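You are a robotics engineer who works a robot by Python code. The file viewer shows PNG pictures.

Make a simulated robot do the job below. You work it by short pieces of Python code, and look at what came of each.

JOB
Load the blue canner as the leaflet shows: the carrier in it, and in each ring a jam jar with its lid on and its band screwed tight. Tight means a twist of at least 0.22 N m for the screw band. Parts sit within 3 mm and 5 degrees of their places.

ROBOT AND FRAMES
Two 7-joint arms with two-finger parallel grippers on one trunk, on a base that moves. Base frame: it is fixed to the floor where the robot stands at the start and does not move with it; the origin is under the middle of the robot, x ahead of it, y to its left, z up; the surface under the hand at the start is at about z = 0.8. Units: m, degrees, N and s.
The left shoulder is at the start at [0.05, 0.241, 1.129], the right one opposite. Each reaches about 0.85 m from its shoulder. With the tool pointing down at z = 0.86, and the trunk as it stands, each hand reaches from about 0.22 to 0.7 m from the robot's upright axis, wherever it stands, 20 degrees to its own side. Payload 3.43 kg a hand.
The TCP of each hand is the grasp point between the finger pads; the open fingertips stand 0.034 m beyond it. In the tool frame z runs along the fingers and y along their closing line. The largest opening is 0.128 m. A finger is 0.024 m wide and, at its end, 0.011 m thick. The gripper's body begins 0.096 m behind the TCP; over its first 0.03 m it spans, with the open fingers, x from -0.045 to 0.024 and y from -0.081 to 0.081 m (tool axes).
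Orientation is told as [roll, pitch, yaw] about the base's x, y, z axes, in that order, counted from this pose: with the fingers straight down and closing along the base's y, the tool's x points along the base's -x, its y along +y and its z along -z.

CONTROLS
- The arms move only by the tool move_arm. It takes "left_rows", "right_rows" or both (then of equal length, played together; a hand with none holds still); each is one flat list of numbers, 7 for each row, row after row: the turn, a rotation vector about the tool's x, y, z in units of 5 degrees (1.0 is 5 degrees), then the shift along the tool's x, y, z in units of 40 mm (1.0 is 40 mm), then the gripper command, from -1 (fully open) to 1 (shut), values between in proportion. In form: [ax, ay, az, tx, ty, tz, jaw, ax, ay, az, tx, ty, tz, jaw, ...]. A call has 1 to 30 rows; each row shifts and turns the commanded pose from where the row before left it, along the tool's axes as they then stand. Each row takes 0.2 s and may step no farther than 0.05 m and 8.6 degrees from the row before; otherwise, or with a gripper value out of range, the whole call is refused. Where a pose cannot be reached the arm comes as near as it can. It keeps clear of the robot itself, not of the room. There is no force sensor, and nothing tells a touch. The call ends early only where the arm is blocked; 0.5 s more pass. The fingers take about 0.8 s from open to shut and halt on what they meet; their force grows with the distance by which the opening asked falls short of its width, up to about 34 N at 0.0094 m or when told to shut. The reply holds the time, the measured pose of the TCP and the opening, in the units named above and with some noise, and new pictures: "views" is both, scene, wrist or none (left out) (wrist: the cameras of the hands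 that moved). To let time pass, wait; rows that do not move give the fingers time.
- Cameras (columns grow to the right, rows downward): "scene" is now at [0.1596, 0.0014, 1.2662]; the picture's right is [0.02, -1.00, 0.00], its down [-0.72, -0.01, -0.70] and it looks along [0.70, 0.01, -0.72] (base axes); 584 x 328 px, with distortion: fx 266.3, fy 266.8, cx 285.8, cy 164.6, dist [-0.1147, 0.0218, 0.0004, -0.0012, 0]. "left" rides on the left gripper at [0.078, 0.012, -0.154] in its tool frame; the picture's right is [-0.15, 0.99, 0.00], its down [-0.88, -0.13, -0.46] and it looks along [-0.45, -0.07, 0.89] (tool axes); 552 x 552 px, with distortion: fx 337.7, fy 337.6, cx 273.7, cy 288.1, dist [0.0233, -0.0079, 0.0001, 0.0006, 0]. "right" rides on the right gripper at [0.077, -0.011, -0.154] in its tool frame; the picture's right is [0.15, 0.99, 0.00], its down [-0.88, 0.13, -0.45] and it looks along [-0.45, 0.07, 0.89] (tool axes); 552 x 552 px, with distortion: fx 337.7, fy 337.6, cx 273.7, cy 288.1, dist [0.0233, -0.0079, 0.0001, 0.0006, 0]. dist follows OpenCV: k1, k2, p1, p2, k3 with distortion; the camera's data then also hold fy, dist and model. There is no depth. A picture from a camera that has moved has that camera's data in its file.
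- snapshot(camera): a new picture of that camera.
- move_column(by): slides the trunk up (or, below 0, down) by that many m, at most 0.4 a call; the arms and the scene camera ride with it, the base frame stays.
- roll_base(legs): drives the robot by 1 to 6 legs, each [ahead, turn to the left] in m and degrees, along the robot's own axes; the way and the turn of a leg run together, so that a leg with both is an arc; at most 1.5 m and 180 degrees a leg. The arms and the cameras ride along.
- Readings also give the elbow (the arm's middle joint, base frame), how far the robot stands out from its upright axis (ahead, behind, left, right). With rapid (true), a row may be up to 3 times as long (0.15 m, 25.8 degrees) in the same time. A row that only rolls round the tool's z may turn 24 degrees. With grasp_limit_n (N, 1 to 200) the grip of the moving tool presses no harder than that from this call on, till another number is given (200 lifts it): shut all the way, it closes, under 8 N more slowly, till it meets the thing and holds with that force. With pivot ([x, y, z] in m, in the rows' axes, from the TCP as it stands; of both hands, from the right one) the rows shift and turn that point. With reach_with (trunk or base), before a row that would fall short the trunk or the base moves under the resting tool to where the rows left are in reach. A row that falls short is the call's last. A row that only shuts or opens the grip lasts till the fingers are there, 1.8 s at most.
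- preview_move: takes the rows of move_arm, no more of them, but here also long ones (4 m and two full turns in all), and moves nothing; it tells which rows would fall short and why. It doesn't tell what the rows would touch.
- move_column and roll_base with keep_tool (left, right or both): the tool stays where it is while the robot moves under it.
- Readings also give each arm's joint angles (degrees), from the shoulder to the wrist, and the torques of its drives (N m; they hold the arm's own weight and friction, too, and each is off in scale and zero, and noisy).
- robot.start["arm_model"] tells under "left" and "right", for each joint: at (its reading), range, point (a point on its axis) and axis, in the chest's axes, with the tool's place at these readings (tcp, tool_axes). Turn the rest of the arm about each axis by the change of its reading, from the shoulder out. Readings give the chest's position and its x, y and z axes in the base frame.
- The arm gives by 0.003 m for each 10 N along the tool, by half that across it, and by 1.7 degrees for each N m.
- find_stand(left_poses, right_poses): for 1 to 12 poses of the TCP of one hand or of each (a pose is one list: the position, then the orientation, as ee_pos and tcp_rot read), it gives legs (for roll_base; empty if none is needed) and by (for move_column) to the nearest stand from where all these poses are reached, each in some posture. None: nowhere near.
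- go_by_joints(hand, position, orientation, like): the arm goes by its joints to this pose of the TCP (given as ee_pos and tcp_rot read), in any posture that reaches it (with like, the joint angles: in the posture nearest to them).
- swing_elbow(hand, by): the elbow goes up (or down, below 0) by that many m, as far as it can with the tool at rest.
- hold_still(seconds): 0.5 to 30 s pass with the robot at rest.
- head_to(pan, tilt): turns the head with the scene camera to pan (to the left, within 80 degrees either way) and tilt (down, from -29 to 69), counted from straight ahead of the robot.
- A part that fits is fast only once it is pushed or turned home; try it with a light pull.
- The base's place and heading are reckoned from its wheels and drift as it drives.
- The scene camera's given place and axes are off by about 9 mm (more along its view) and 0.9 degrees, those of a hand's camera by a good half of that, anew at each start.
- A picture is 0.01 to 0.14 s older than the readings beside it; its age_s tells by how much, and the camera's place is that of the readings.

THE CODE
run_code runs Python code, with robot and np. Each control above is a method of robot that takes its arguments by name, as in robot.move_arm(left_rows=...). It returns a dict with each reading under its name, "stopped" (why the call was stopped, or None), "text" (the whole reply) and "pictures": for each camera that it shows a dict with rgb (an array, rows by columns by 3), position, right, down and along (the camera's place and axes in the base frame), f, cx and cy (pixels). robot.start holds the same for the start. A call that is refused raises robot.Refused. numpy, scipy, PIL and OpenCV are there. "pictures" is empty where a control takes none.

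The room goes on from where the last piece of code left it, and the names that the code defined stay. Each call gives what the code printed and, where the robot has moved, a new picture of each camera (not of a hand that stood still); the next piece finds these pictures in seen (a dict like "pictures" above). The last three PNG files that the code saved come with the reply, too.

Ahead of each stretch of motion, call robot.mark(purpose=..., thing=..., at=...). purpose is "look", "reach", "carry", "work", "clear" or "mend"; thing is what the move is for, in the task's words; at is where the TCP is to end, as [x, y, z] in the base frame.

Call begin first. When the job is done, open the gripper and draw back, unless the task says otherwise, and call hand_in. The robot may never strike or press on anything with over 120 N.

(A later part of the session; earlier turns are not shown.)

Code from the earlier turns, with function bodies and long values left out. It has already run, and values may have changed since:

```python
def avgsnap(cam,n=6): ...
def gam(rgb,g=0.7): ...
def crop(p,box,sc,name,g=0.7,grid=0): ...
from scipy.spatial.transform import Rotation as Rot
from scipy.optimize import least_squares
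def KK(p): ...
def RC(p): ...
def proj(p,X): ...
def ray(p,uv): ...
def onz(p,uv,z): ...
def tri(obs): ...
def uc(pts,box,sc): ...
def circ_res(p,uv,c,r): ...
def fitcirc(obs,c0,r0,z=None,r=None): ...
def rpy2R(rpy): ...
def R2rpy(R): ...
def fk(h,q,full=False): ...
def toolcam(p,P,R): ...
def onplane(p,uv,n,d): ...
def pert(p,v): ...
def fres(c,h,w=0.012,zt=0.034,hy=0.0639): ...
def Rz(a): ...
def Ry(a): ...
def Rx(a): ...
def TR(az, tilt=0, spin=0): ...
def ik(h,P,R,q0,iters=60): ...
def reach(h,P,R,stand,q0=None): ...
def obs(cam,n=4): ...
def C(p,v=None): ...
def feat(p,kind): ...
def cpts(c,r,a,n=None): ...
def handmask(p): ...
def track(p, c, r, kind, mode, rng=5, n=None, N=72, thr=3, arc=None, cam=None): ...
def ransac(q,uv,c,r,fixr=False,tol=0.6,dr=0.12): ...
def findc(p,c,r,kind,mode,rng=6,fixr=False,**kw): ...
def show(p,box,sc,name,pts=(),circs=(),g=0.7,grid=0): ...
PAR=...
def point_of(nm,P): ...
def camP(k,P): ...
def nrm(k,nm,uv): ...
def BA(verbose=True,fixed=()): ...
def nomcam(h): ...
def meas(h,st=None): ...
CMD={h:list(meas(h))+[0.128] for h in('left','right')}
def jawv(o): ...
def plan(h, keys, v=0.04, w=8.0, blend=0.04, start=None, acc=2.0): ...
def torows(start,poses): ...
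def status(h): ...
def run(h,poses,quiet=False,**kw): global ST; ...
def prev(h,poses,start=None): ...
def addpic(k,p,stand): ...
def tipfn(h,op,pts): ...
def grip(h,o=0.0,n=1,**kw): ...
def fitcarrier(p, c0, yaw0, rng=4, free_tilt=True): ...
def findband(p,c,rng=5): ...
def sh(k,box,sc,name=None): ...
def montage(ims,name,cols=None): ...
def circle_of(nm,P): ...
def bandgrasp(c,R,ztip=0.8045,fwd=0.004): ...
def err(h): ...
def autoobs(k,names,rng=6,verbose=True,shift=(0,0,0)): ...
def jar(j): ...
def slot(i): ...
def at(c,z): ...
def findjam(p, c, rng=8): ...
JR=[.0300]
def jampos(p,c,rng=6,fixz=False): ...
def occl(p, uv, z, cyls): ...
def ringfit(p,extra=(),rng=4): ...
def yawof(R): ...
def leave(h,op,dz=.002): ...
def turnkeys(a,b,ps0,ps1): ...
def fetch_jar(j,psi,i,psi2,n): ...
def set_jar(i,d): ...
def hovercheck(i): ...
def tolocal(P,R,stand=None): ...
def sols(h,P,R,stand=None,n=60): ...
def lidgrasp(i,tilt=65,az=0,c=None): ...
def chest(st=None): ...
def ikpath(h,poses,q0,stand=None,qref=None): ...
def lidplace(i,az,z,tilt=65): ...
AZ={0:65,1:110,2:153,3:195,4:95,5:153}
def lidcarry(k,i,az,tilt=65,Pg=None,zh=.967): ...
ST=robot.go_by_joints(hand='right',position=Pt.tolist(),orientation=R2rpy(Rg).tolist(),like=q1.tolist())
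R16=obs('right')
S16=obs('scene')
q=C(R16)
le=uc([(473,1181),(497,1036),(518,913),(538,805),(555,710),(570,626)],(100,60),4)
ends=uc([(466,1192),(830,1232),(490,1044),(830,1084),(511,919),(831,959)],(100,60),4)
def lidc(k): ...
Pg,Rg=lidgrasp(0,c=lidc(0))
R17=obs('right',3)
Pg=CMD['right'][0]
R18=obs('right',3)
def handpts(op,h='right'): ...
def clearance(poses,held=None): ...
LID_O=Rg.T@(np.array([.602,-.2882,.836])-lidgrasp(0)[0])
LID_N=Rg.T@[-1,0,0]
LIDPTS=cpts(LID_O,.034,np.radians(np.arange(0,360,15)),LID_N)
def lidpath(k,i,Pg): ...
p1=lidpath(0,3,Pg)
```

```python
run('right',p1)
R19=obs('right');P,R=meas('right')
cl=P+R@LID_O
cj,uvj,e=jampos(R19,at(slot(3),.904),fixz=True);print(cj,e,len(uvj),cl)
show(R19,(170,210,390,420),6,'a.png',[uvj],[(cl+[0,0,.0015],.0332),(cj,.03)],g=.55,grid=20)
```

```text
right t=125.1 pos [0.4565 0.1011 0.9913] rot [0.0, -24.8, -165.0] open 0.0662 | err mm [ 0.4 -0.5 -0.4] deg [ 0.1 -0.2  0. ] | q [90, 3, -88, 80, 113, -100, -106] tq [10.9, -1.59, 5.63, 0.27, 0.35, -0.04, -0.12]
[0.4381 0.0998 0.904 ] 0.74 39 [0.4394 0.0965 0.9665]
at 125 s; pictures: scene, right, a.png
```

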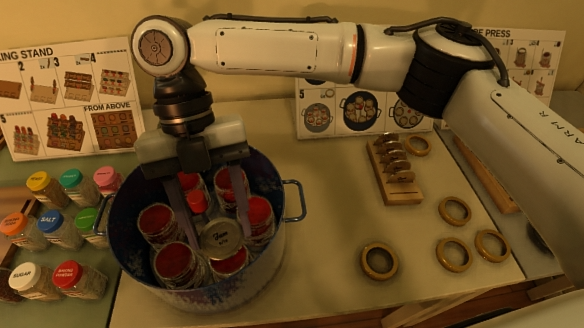

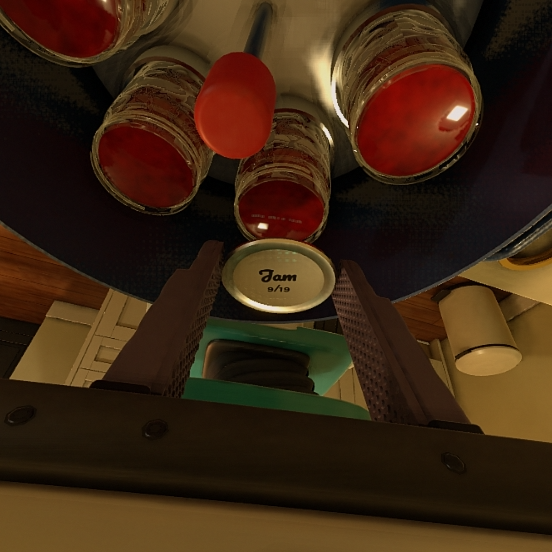

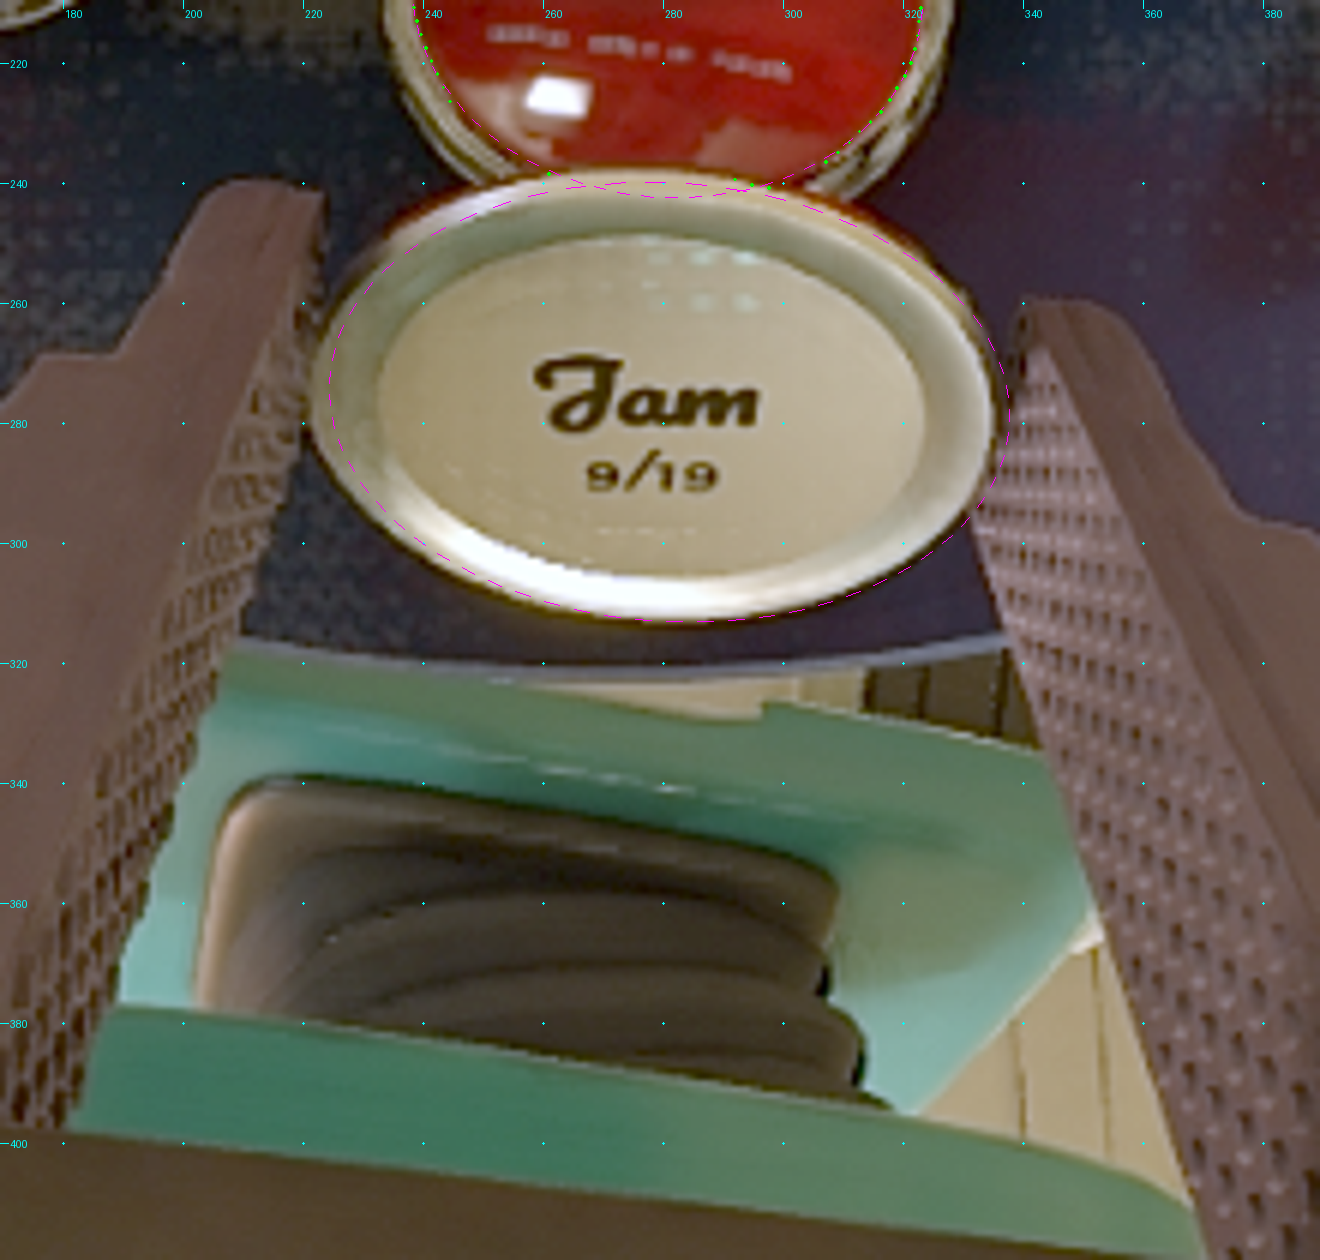

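```python
LR=.0333
def lidfit(p,c,n=np.array([0,0,1.]),rng=5,freetilt=False,kind='lum',zw=0):
    q=C(p);v=np.r_[c,0,0];d=c[:2]-q['position'][:2];a0=np.degrees(np.arctan2(d[1],d[0]))
    def nn(v): return Rot.from_rotvec([v[3],v[4],0]).as_matrix()@n
    def ar(v,a):
        return a
    for g in(rng,2):
        far=track(p,v[:3]+[0,0,.001],LR,kind,'in',g,thr=4,arc=(a0-95,a0+95),N=60)
        near=track(p,v[:3]-[0,0,.001],LR,kind,'in',g,thr=3,arc=(a0+100,a0+260),N=40)
        def f(x):
            out=[]
            for uv,s_ in((far,.001),(near,-.001)):
                if len(uv): cc=x[:3]+s_*nn(x);X=onplane(q,uv,nn(x),nn(x)@cc);out.append((np.linalg.norm(X-cc,axis=1)-LR)/np.linalg.norm(X-q['position'],axis=1)*q['f'])
            return np.r_[np.concatenate(out),x[3:5]*(10 if freetilt else 1e4),(x[2]-c[2])*zw]
        o=least_squares(f,v,loss='cauchy',f_scale=.5,x_scale=1e-3);v=o.x
    return v,np.r_[far,near],np.median(abs(o.fun)).round(2)
for ft in(False,True):
    v,uvl,e=lidfit(R19,cl,freetilt=ft);print(v[:3],np.degrees(v[3:]),e,len(uvl),R.T@(v[:3]-P))
def jamfull(p,c,rng=4,cover=None,fixz=True):
    q=C(p);c=np.array(c,float)
    for g in(rng,2):
        d=c[:2]-q['position'][:2];a0=np.degrees(np.arctan2(d[1],d[0]))
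        uv=track(p,c,JR[0],'red','in',g,thr=5,arc=(a0-120,a0+120),N=80)
        if cover is not None and len(uv): uv=uv[np.linalg.norm(onz(q,uv,cover[2])[:,:2]-cover[:2],axis=1)>.036]
        c,_,e=fitcirc([(q,uv)],c,JR[0],r=JR[0],z=c[2] if fixz else None)
    return c,uv,e
UU=[]
for i in(2,3,4):
    for fz in(True,False):
        c,uv,e=jamfull(R19,at(slot(i),.904),cover=cl,fixz=fz);print(i,fz,c,(c-slot(i))[:2]*1000,e,len(uv))
    UU.append(uv)
S19=obs('scene');vs,uvs,e=lidfit(S19,cl,rng=3,zw=3000);print('scene lid',vs[:3],e)
show(R19,(80,50,500,330),3.5,'a.png',UU+[uvl],g=.55)
```

```text
[0.4378 0.0979 0.9664] [ 0.     -0.0001] 0.33 72 [-0.0067 -0.0017  0.0305]
[0.4404 0.0985 0.9686] [ 0.8393 -0.9424] 0.18 73 [-0.0052 -0.0017  0.0274]
2 True [0.4312 0.1913 0.904 ] [-2.3307  1.449 ] 0.46 59
2 False [0.4307 0.1914 0.9035] [-2.8455  1.5812] 0.46 59
3 True [0.4371 0.0995 0.904 ] [-1.8228  2.4674] 0.73 50
3 False [0.4349 0.0986 0.902 ] [-4.0595  1.6404] 0.57 50
4 True [0.5232 0.0575 0.904 ] [1.1836 2.3178] 0.27 78
4 False [0.5232 0.0576 0.904 ] [1.1837 2.3374] 0.25 77
scene lid [0.4415 0.0974 0.9665] 0.47
at 125 s; pictures: a.png
```

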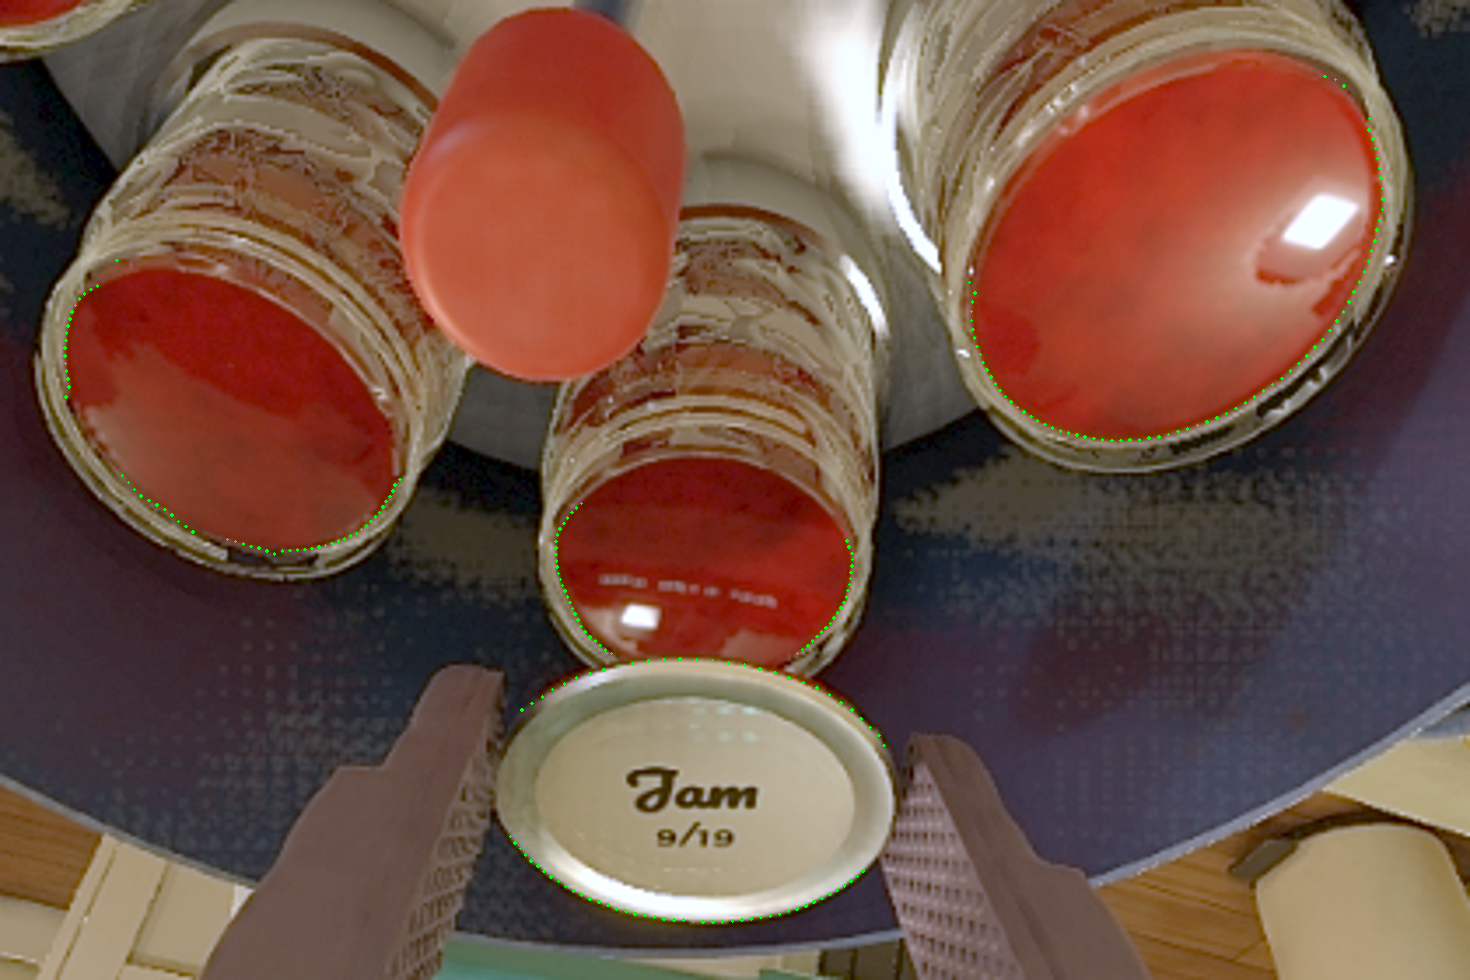

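```python
P0=CMD['right'][0]+[-.0008,.0014,0]
run('right',plan('right',[(P0+[0,0,-.053],)],v=.02))
R20=obs('right');S20=obs('scene');P,R=meas('right');cl=P+R@LID_O
v,uvl,e=lidfit(R20,cl);print(v[:3],e,R.T@(v[:3]-P))
crop(R20,(200,190,360,330),8,'a.png',g=.55,grid=20)
crop(S20,(190,215,270,290),12,'b.png',g=.55)
```

```text
right t=126.5 pos [0.4548 0.1036 0.9393] rot [0.0, -24.8, -165.0] open 0.0662 | err mm [-0.5  0.6  0.6] deg [ 0.1 -0.2  0. ] | q [84, 2, -90, 79, 108, -96, -108] tq [10.95, -2.19, 5.73, 0.78, 0.46, -0.05, -0.12]
[0.437  0.0985 0.9124] 0.23 [-0.0055  0.0004  0.0321]
at 126 s; pictures: scene, right, a.png, b.png
```

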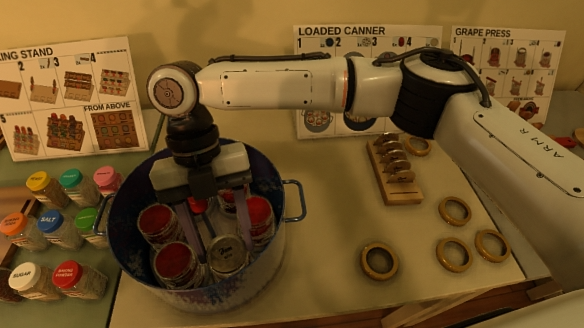

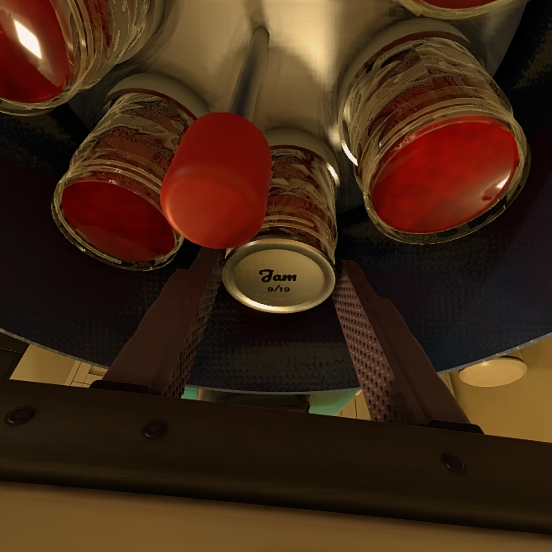

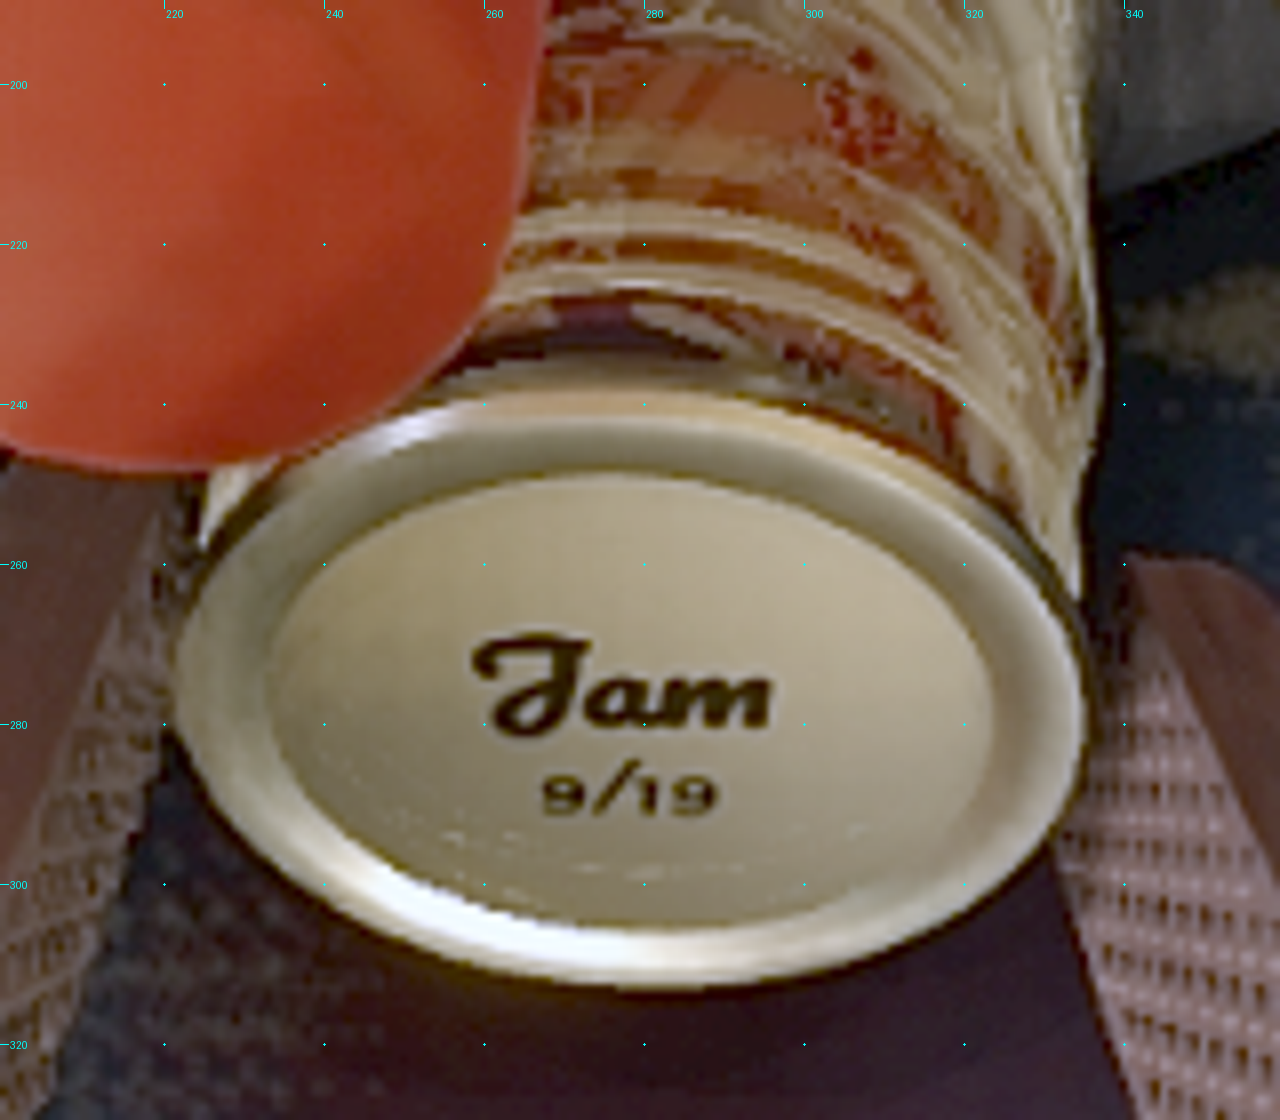

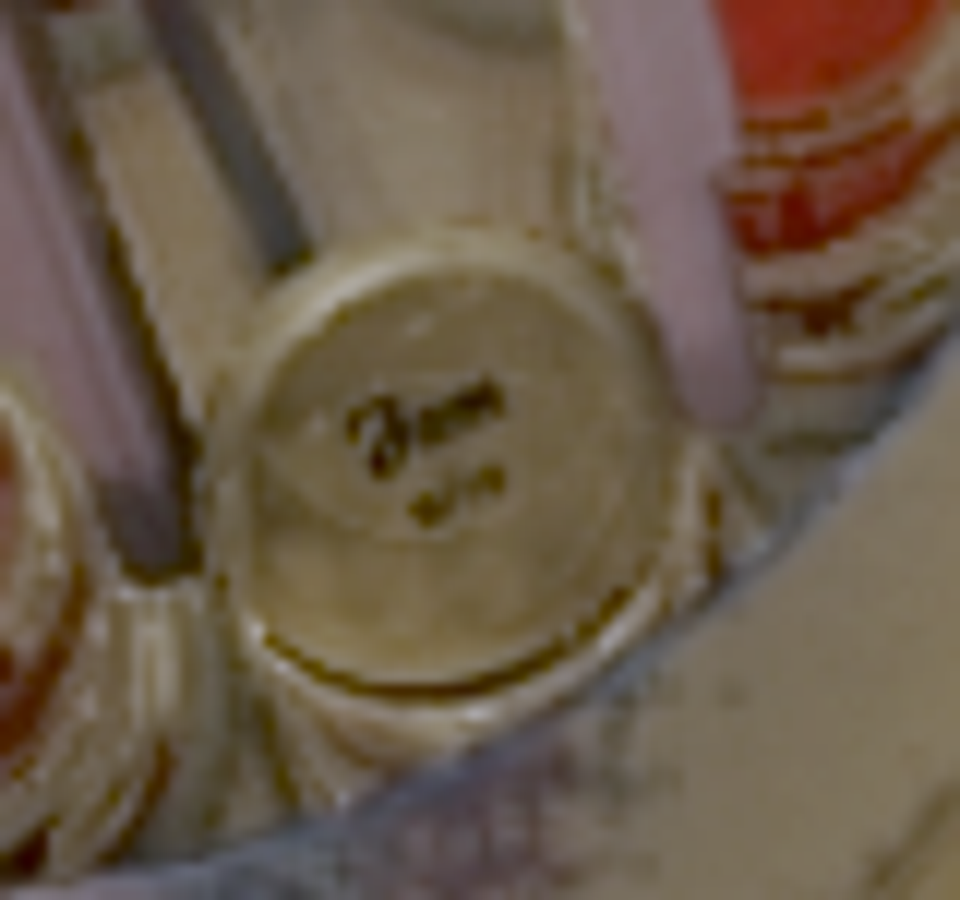

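```python
for i in(2,4):
    c,uv,e=jamfull(R20,at(slot(i),.904));print(i,c,(c-slot(i))[:2]*1000,e,len(uv))
run('right',plan('right',[(CMD['right'][0]+[0,0,-.006],)],v=.004))
R21=obs('right');P,R=meas('right');cl=P+R@LID_O
v,uvl,e=lidfit(R21,cl);print(v[:3],e,R.T@(v[:3]-P))
montage([crop(R20,(210,200,350,325),5.5,None,g=.55,grid=20),crop(R21,(210,200,350,325),5.5,None,g=.55,grid=20)],'a.png')
```

```text
2 [0.4317 0.191  0.904 ] [-1.8594  1.1423] 1.07 67
4 [0.5243 0.0574 0.904 ] [2.261  2.1268] 0.36 73
right t=127.4 pos [0.4548 0.1038 0.9338] rot [0.2, -25.1, -164.8] open 0.0662 | err mm [-0.5  0.8  1.1] deg [-0.2  0.   0.3] | q [84, 2, -91, 79, 108, -96, -108] tq [11.07, -2.24, 5.06, 0.83, 0.06, 0.05, -0.04]
[0.4376 0.0989 0.911 ] 0.12 [-0.0065  0.0001  0.0283]
at 127 s; pictures: scene, right, a.png
```

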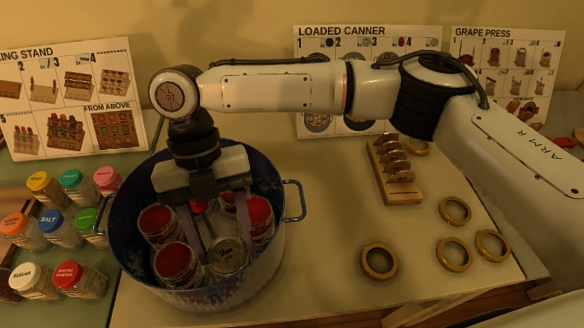

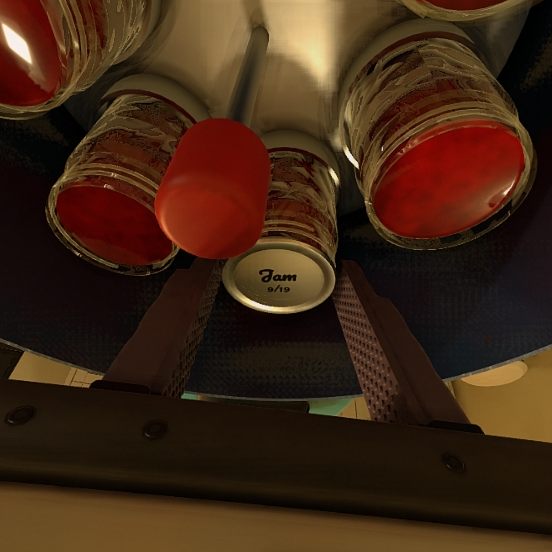

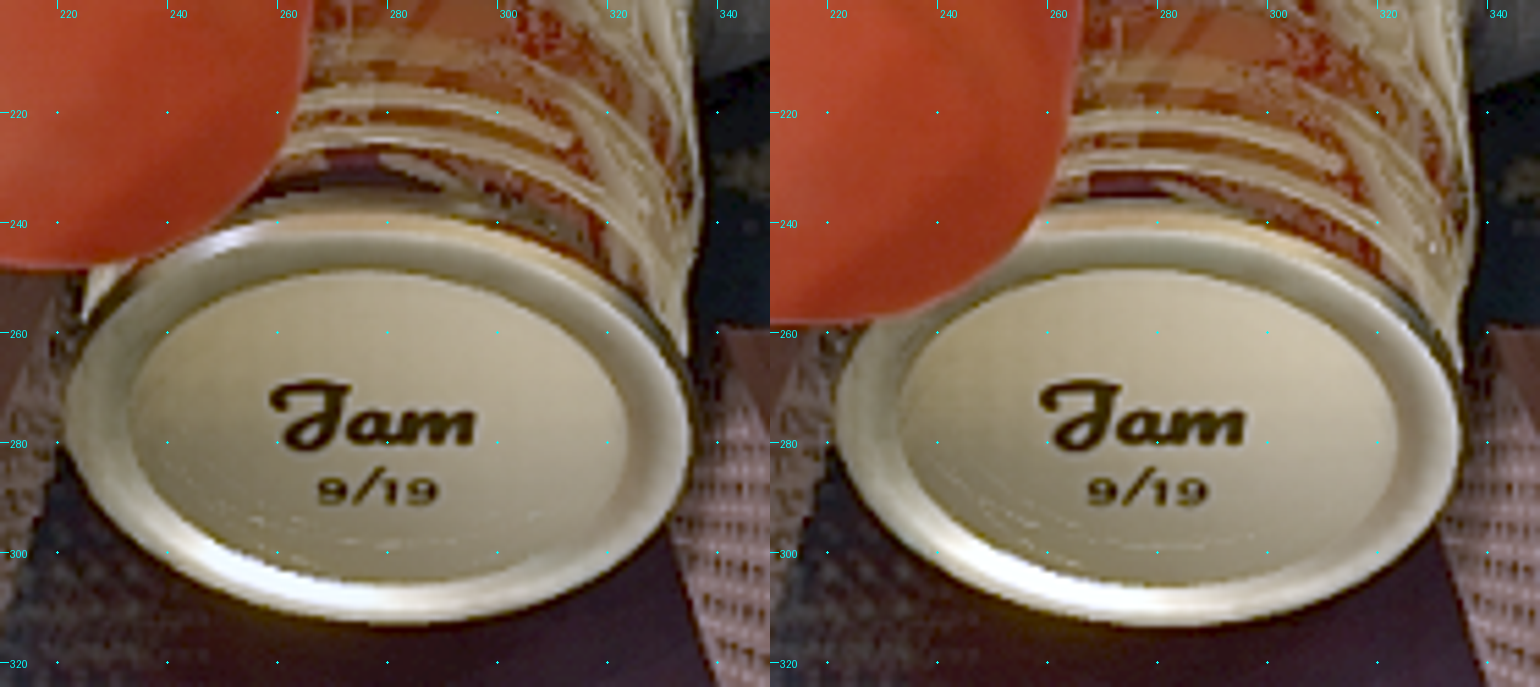

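```python
robot.mark(purpose='clear',thing='lid 1',at=(CMD['right'][0]+[0,0,.09]).tolist())
leave('right',.076,0.0005)
P0=CMD['right'][0]
run('right',plan('right',[(P0+[0,0,.085],)],v=.03))
R22=obs('right');S22=obs('scene')
v,uvl,e=lidfit(R22,at(slot(3),.909)+[-.001,.002,0]);print(v[:3],e)
for i in(2,4):
    c,uv,e=jamfull(R22,at(slot(i),.904));print(i,c,(c-slot(i))[:2]*1000,e,len(uv))
montage([crop(R22,(220,120,350,250),6,None,g=.55,grid=20),crop(S22,(195,222,265,292),11,None,g=.55)],'a.png')
```

```text
right t=129.9 pos [0.4543 0.1021 1.0193] rot [0.1, -25.0, -164.9] open 0.0761 | err mm [-1.  -0.9  1.1] deg [-0.1 -0.   0.1] | q [93, 2, -86, 79, 116, -102, -105] tq [10.8, -1.01, 5.88, 0.29, 0.5, -0.21, -0.07]
[0.4353 0.098  0.9066] 0.17
2 [0.432  0.1906 0.904 ] [-1.5764  0.7826] 0.46 66
4 [0.5234 0.0575 0.904 ] [1.3978 2.3229] 0.29 78
at 130 s; pictures: scene, right, a.png
```

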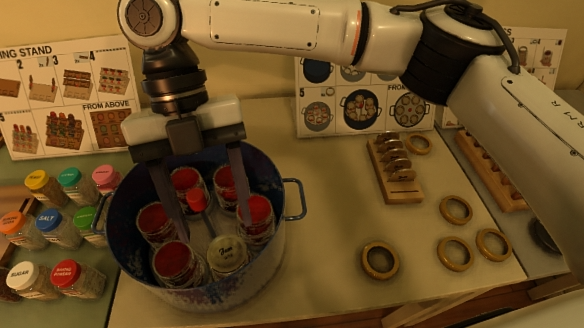

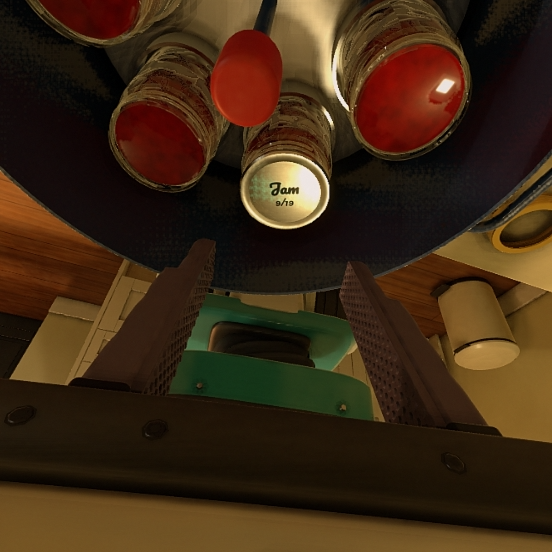

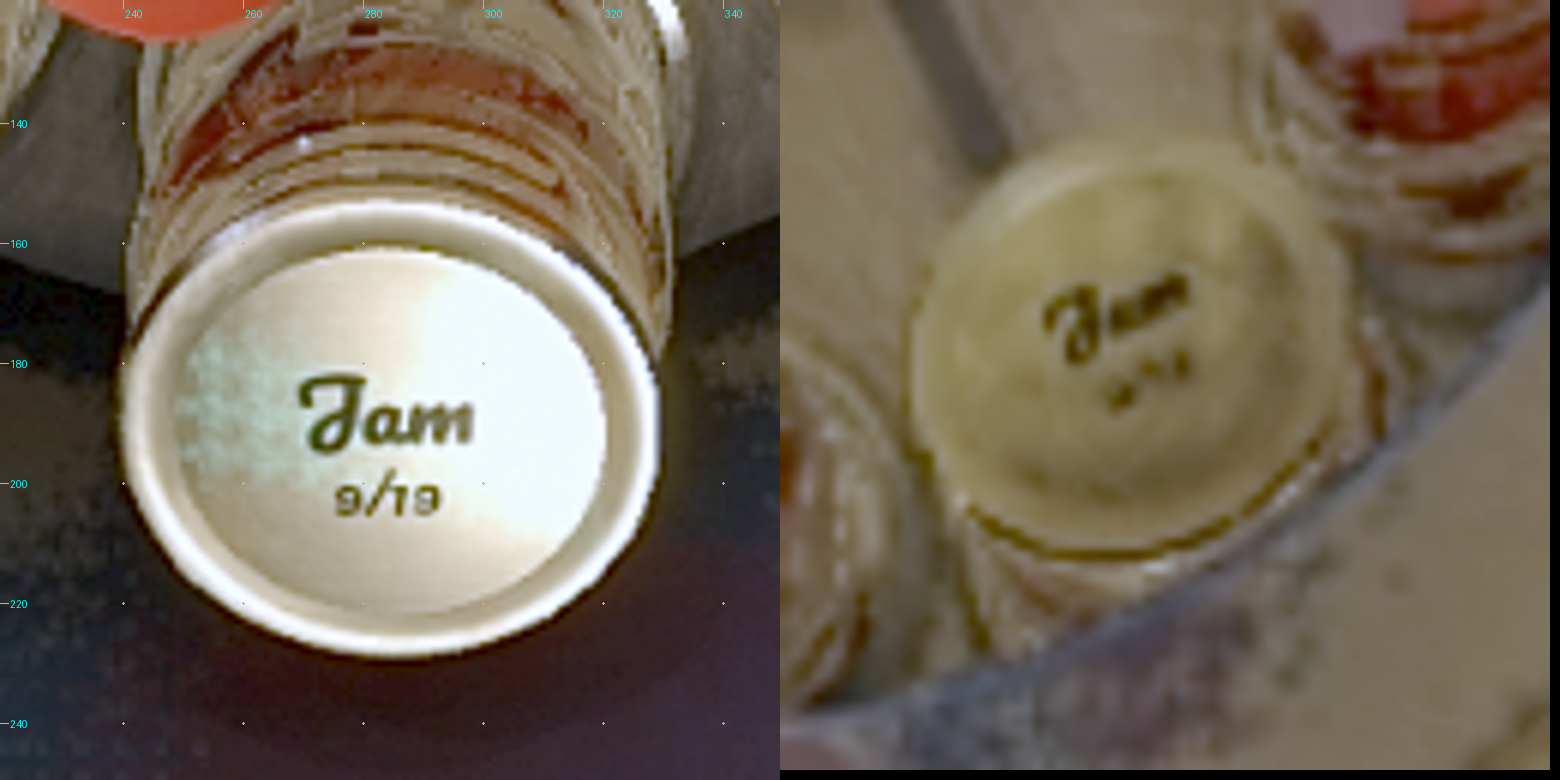

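```python
LASTAZ=[195]
def lid_return(k):
    Pg,Rg=lidgrasp(k,c=lidc(k));P0,R0=CMD['right'][:2];dy=LASTAZ[0]-180
    def Rm(tl,f): return Rz(dy*f)@TR(0,tl,180)
    a=Pg+[-.004,0,.03]
    ks=[(at(P0,1.025),R0,.076)] if P0[2]<1.0 else []
    return ks+[(at(a+(P0-a)*.78,1.03),Rm(-20,.9)),(at(a+(P0-a)*.42,1.02),Rm(0,.5),.078),(a+[.012,.035,.055],Rm(42,.05)),(a+[0,0,.02],Rm(60,0)),(a,Rg)]
def fetch_lid(k,i):
    Pg,Rg=lidgrasp(k,c=lidc(k))
    p1=plan('right',lid_return(k),blend=.02);c=clearance(p1);print('return',len(p1),c);assert min(c.values())>.005
    robot.mark(purpose='reach',thing='lid %d'%(k+1),at=Pg.tolist())
    run('right',p1)
    run('right',plan('right',[(Pg-err('right')*.6,Rg,.078)],v=.015))
    grip('right',0.0);assert .064<ST['right_opening']<.068
    Pg=CMD['right'][0]
    robot.mark(purpose='carry',thing='lid %d'%(k+1),at=lidplace(i,AZ[i],.909)[0].tolist())
    pa=plan('right',[(Pg+[0,0,.028],)],v=.014,acc=1)
    ks=lidcarry(k,i,AZ[i],Pg=Pg,zh=.972)[1:];ks[-1]=(ks[-1][0]+[0,.002,0],ks[-1][1]);ks[-2]=(ks[-2][0]+[0,.002,0],ks[-2][1])
    p1=plan('right',ks,blend=.02,start=pa[-1]);c=clearance(p1+plan('right',[lidplace(i,AZ[i],.907)],start=p1[-1]),LIDPTS);print('carry',len(p1),c);assert min(c.values())>.005
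    run('right',pa+p1);LASTAZ[0]=AZ[i]
    return lidcheck(i)
def lidcheck(i):
    global RL
    p=RL=obs('right');P,R=meas('right');cl=P+R@LID_O
    v,uvl,e=lidfit(p,cl,zw=3000);print('lid',v[:3],e,len(uvl),R.T@(v[:3]-P),'free',lidfit(p,cl,freetilt=True)[0])
    c,uv,e=jamfull(p,at(slot(i),.904)+[0,.002,0],cover=v[:3]);print('jam',c,(c-slot(i))[:2]*1000,e,len(uv))
    d=c-v[:3];print('d',d*1000)
    show(p,(190,130,380,330),5,'a.png',[uv,uvl],[(c,.03)],g=.55)
    return d
def set_lid(k,d):
    P0=CMD['right'][0]+[d[0],d[1],0];dz=.9338-meas('right')[0][2]-.0005
    run('right',plan('right',[(P0+[0,0,dz+.012],)],v=.02,acc=1.5)+plan('right',[(P0+[0,0,dz],)],v=.005,acc=1,start=[P0+[0,0,dz+.012]]+CMD['right'][1:]))
    robot.mark(purpose='clear',thing='lid %d'%(k+1),at=at(P0,1.02).tolist())
    leave('right',.076,0.0005)
d=fetch_lid(1,2)
```

```text
return 17 {'wall': 0.0289, 'knob': 0.0574, 'handle': 0.0331}
right t=133.7 pos [ 0.6064 -0.2838  0.8849] rot [0.1, 65.0, -179.8] open 0.0782 | err mm [-0.2  0.1  0.7] deg [-0.  -0.   0.1] | q [57, 82, -109, 133, -28, -65, -65] tq [4.98, 4.55, 3.88, 3.43, -0.76, -0.65, -0.08]
right t=135.0 pos [ 0.6097 -0.2843  0.8537] rot [0.2, 64.9, -179.8] open 0.0782 | err mm [-1.  -0.3 -0.2] deg [-0.1  0.1  0. ] | q [54, 78, -109, 127, -32, -65, -62] tq [5.35, 5.29, 4.17, 3.31, -0.76, -0.5, -0.08]
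right t=136.4 pos [ 0.6096 -0.2843  0.8536] rot [0.2, 64.9, -179.8] open 0.0662 | err mm [-1.1 -0.3 -0.3] deg [-0.1  0.1  0. ] | q [54, 78, -109, 127, -32, -65, -62] tq [5.57, 5.64, 4.05, 3.37, -0.79, -0.62, -0.07]
carry 19 {'wall': 0.0195, 'knob': 0.0296, 'handle': 0.0268}
right t=141.2 pos [0.4476 0.1837 0.9974] rot [-0.5, -24.9, 153.1] open 0.0662 | err mm [-1.8 -0.1  0.7] deg [ 0.4 -0.3 -0.1] | q [86, 1, -82, 81, 107, -85, -63] tq [11.24, -0.84, 6.04, 1.32, 0.37, 0.37, -0.05]
lid [0.4323 0.1926 0.9705] 0.24 65 [-0.0047 -0.0008  0.0318] free [ 0.4349  0.191   0.9731  0.0035 -0.0235]
jam [0.4314 0.1908 0.904 ] [-2.117   0.9405] 0.73 54
d [ -0.9081  -1.853  -66.5095]
at 141 s; pictures: scene, right, a.png
```

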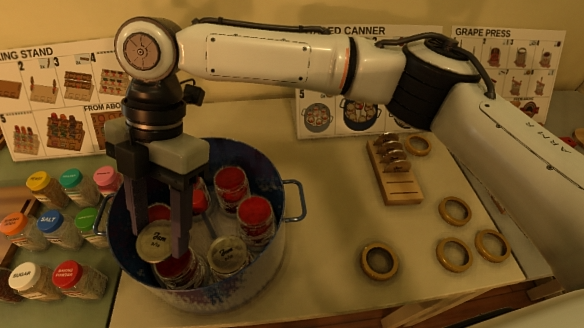

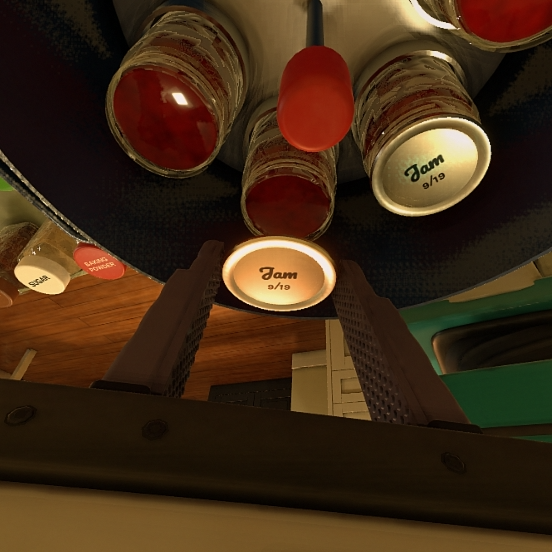

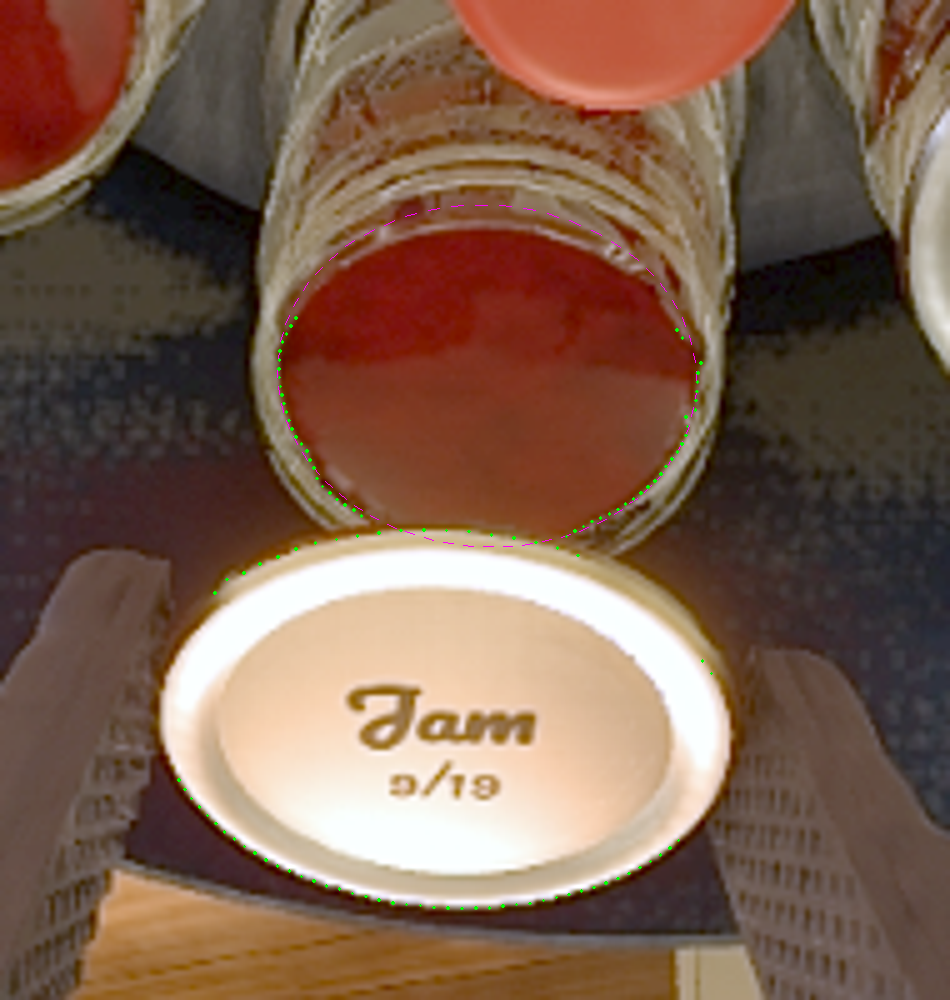

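```python
def set_lid(k,d):
    P0=CMD['right'][0]+[d[0],d[1],0];dz=d[2]+.0045
    run('right',plan('right',[(P0+[0,0,dz+.012],)],v=.02,acc=1.5)+plan('right',[(P0+[0,0,dz],)],v=.005,acc=1,start=[P0+[0,0,dz+.012]]+CMD['right'][1:]))
    a=obs('right',2)
    robot.mark(purpose='clear',thing='lid %d'%(k+1),at=at(P0,1.02).tolist())
    leave('right',.076,0.0005)
    b=obs('right',2)
    montage([crop(x,(210,200,350,325),5,None,g=.6) for x in(a,b)],'b.png')
set_lid(1,d)
d=fetch_lid(2,5)
```

```text
right t=143.3 pos [0.4471 0.1825 0.9373] rot [-0.4, -24.9, 153.2] open 0.0662 | err mm [-1.3  0.6  2.6] deg [ 0.3 -0.3  0. ] | q [80, 2, -86, 81, 102, -81, -66] tq [10.41, -2.88, 5.56, 1.19, 0.17, 0.15, -0.12]
return 20 {'wall': 0.0276, 'knob': 0.0255, 'handle': 0.0263}
right t=149.1 pos [ 0.6369 -0.2832  0.8842] rot [0.1, 65.3, -180.0] open 0.0773 | err mm [-1.8  0.5 -0. ] deg [-0.  -0.3 -0.1] | q [56, 79, -104, 127, -25, -61, -66] tq [6.08, 6.26, 4.73, 3.42, -0.72, -0.46, -0.09]
right t=150.5 pos [ 0.6433 -0.2838  0.8544] rot [0.0, 65.3, -180.0] open 0.0773 | err mm [-0.4  0.2  0.1] deg [-0.  -0.3  0. ] | q [53, 75, -104, 122, -29, -61, -62] tq [5.84, 6.45, 4.4, 3.4, -0.74, -0.74, -0.11]
right t=151.9 pos [ 0.6431 -0.2843  0.8545] rot [0.0, 65.3, -180.0] open 0.0663 | err mm [-0.6 -0.3  0.2] deg [-0.  -0.3  0. ] | q [53, 75, -104, 122, -29, -61, -62] tq [6.09, 5.7, 4.45, 3.11, -0.78, -0.63, -0.08]
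carry 17 {'wall': 0.0, 'knob': 0.0444, 'handle': 0.0365}
Traceback (most recent call last):
  File "code61", line 11, in <module>
    d=fetch_lid(2,5)
  File "code60", line 20, in fetch_lid
    p1=plan('right',ks,blend=.02,start=pa[-1]);c=clearance(p1+plan('right',[lidplace(i,AZ[i],.907)],start=p1[-1]),LIDPTS);print('carry',len(p1),c);assert min(c.values())>.005
                                                                                                                                                          ^^^^^^^^^^^^^^^^^^^^
AssertionError
at 152 s; pictures: scene, right, b.png
```

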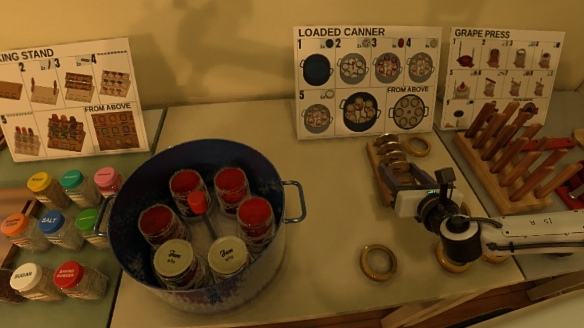

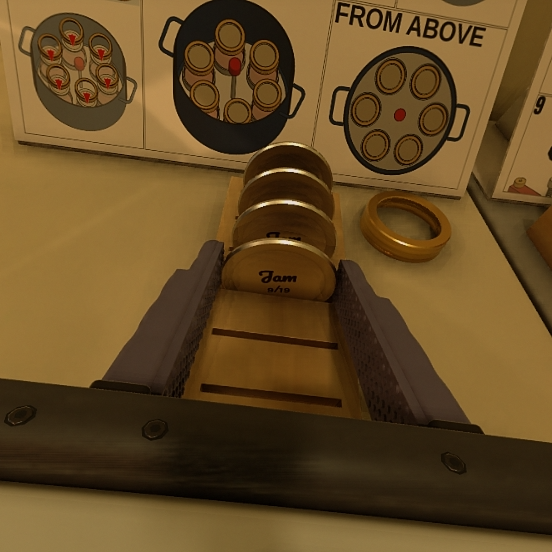

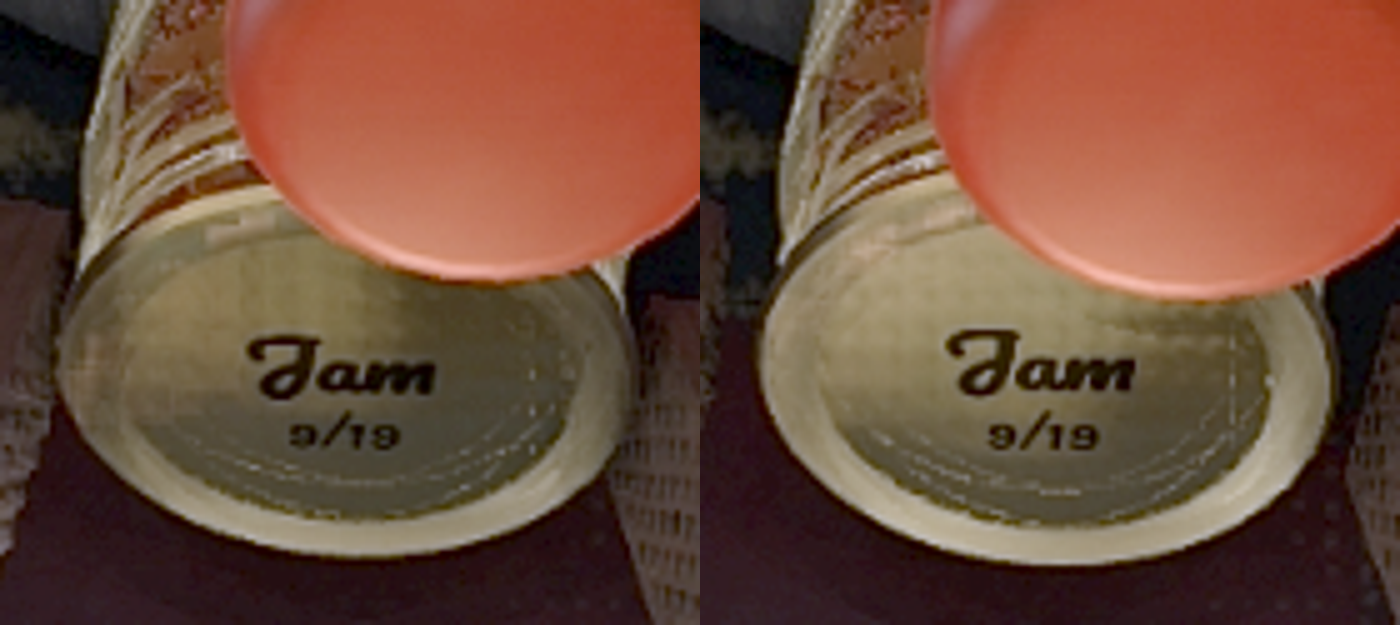

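```python
Pg=CMD['right'][0]
pa=plan('right',[(Pg+[0,0,.028],)],v=.014,acc=1)
ks=lidcarry(2,5,153,Pg=Pg,zh=.972)[1:]
p1=plan('right',ks,blend=.02,start=pa[-1]);p2=plan('right',[lidplace(5,153,.907)],start=p1[-1])
for p in p1[6:]+p2: print(np.round(p[0],3),clearance([p],LIDPTS))
for az in(153,333,300,290,10):
    P,R=lidplace(5,az,.907);print(az,clearance([[P,R,.076]]))
```

```text
[ 0.643 -0.171  0.974] {'wall': 0.1277, 'knob': 0.2393, 'handle': 0.1031}
[ 0.639 -0.152  0.993] {'wall': 0.1314, 'knob': 0.236, 'handle': 0.0934}
[ 0.634 -0.133  1.011] {'wall': 0.1149, 'knob': 0.2375, 'handle': 0.0766}
[ 0.63  -0.103  1.022] {'wall': 0.0891, 'knob': 0.2205, 'handle': 0.0533}
[ 0.628 -0.064  1.026] {'wall': 0.0582, 'knob': 0.1852, 'handle': 0.0367}
[ 0.625 -0.025  1.031] {'wall': 0.0386, 'knob': 0.1494, 'handle': 0.0421}
[0.622 0.014 1.034] {'wall': 0.0376, 'knob': 0.115, 'handle': 0.0503}
[0.619 0.053 1.033] {'wall': 0.0357, 'knob': 0.0844, 'handle': 0.0494}
[0.616 0.09  1.028] {'wall': 0.038, 'knob': 0.0605, 'handle': 0.0658}
[0.616 0.098 1.007] {'wall': 0.0275, 'knob': 0.0469, 'handle': 0.0644}
[0.616 0.098 0.997] {'wall': 0.021, 'knob': 0.0452, 'handle': 0.0628}
[0.616 0.098 0.989] {'wall': 0.0181, 'knob': 0.0451, 'handle': 0.0621}
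[0.616 0.098 0.964] {'wall': 0.0116, 'knob': 0.0451, 'handle': 0.0572}
[0.616 0.098 0.94 ] {'wall': 0.0022, 'knob': 0.0451, 'handle': 0.0558}
[0.616 0.098 0.932] {'wall': 0.0, 'knob': 0.0451, 'handle': 0.0558}
153 {'wall': 0.0, 'knob': 0.0793, 'handle': 0.0508}
333 {'wall': 0.0329, 'knob': 0.0396, 'handle': 0.0594}
300 {'wall': 0.0134, 'knob': 0.0141, 'handle': 0.0748}
290 {'wall': 0.0093, 'knob': 0.007, 'handle': 0.082}
10 {'wall': 0.012, 'knob': 0.0116, 'handle': 0.0448}
at 152 s; pictures: none, as the robot has not moved
```

```python
def lidcarry(k,i,az,tilt=65,Pg=None,zh=.967):
    Pg0,Rg=lidgrasp(k,tilt);Pg=Pg0 if Pg is None else Pg;Pp,Rp=lidplace(i,az,zh,tilt)
    a=Pg+[0,0,.028];dy=(az-180)
    def Rm(tl,f): return Rz(dy*f)@TR(0,tl,180)
    return [(a,Rg),(a+[.012,.06,.04],Rm(tilt-25,.05)),(at(a+(Pp-a)*.42,1.02),Rm(tilt-65,.45)),(at(a+(Pp-a)*.78,1.035),Rm(tilt-85,.85)),(at(Pp,1.03),Rp),(Pp,Rp)]
for i,az in((5,-2),(5,-10),(4,248),(4,255),(4,-62),(1,110),(0,58)):
    ks=lidcarry(2,i,az,Pg=Pg,zh=.972)[1:]
    p1=plan('right',ks,blend=.02,start=pa[-1]);p2=plan('right',[lidplace(i,az,.907)],start=p1[-1]);p2[-1][2]=.076
    Q,e=ikpath('right',pa+p1+p2,ST['right_joint angles'])
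    print(i,az,clearance(p1+p2,LIDPTS),round(e,4),np.round(Q[-1]));prev('right',pa+p1+p2)
```

```text
5 -2 {'wall': 0.0178, 'knob': 0.0202, 'handle': 0.0348} 0.0001 [  74.    6.  -83.   96.   50. -101.   96.]
37 rows: every row is in reach
5 -10 {'wall': 0.0179, 'knob': 0.026, 'handle': 0.0339} 0.0001 [  74.    3.  -83.   92.   50. -104.  103.]
38 rows: every row is in reach
4 248 {'wall': 0.0177, 'knob': 0.0189, 'handle': 0.021} 0.0001 [  88.   -5.  -98.   66.   98. -107. -166.]
26 rows: every row is in reach
4 255 {'wall': 0.0186, 'knob': 0.0235, 'handle': 0.0208} 0.0001 [  89.   -6.  -99.   68.   96. -106. -171.]
26 rows: every row is in reach
4 -62 {'wall': 0.0187, 'knob': 0.0199, 'handle': 0.0208} 0.0001 [  87.   -3.  -97.   87.   80. -107.  163.]
44 rows: every row is in reach
1 110 {'wall': 0.0195, 'knob': 0.0241, 'handle': 0.0184} 0.0001 [ 75.   2. -81.  78.  85. -73. -27.]
27 rows: every row is in reach
0 58 {'wall': 0.0179, 'knob': 0.0194, 'handle': 0.0281} 0.0001 [ 74.   8. -81.  89.  61. -75.  32.]
30 rows: every row is in reach
at 152 s; pictures: scene
```

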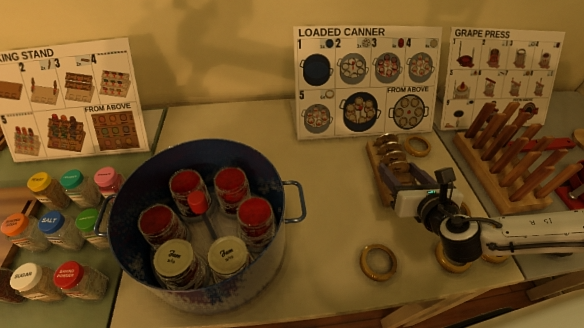

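```python
AZ.update({4:247,1:110,0:58,5:-2})
def lid_return(k):
    Pg,Rg=lidgrasp(k,c=lidc(k));P0,R0=CMD['right'][:2];dy=LASTAZ[0]-180
    def Rm(tl,f): return Rz(dy*f)@TR(0,tl,180)
    a=Pg+[-.004,0,.03]
    ks=[(at(P0,1.025),R0,.076)] if P0[2]<1.0 else []
    return ks+[(at(a+(P0-a)*.78,1.035),Rm(-20,.85)),(at(a+(P0-a)*.42,1.02),Rm(0,.45),.078),(a+[.012,.035,.055],Rm(42,.05)),(a+[0,0,.02],Rm(60,0)),(a,Rg)]
def carry_lid(k,i):
    Pg=CMD['right'][0]
    robot.mark(purpose='carry',thing='lid %d'%(k+1),at=lidplace(i,AZ[i],.909)[0].tolist())
    pa=plan('right',[(Pg+[0,0,.028],)],v=.014,acc=1)
    ks=lidcarry(k,i,AZ[i],Pg=Pg,zh=.972)[1:];ks[-1]=(ks[-1][0]+[0,.0015,0],ks[-1][1]);ks[-2]=(ks[-2][0]+[0,.0015,0],ks[-2][1])
    p1=plan('right',ks,blend=.02,start=pa[-1],w=8.4);c=clearance(p1+plan('right',[lidplace(i,AZ[i],.907)],start=p1[-1]),LIDPTS);print('carry',len(p1),c);assert min(c.values())>.005
    run('right',pa+p1);LASTAZ[0]=AZ[i]
    return lidcheck(i)
def fetch_lid(k,i):
    Pg,Rg=lidgrasp(k,c=lidc(k))
    p1=plan('right',lid_return(k),blend=.02,w=8.4);c=clearance(p1);print('return',len(p1),c);assert min(c.values())>.005
    robot.mark(purpose='reach',thing='lid %d'%(k+1),at=Pg.tolist())
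    run('right',p1)
    run('right',plan('right',[(Pg-err('right')*.6,Rg,.078)],v=.015))
    grip('right',0.0);assert .064<ST['right_opening']<.068
    return carry_lid(k,i)
d=carry_lid(2,4)
```

```text
carry 18 {'wall': 0.0186, 'knob': 0.0188, 'handle': 0.021}
right t=156.6 pos [0.5278 0.0721 0.9964] rot [0.1, -24.8, -113.1] open 0.0663 | err mm [-1.1 -1.  -0.3] deg [ 0.1 -0.2 -0.1] | q [100, -5, -100, 67, 109, -108, -165] tq [11.21, 1.05, 5.18, -0.24, 0.07, -0.46, -0.02]
lid [0.5208 0.0544 0.9686] 0.58 74 [-0.0056  0.0005  0.0332] free [ 0.522   0.0592  0.9729  0.0356 -0.0113]
jam [0.5247 0.059  0.904 ] [2.6752 3.762 ] 0.53 70
d [  3.8434   4.5739 -64.6053]
at 157 s; pictures: scene, right, a.png
```

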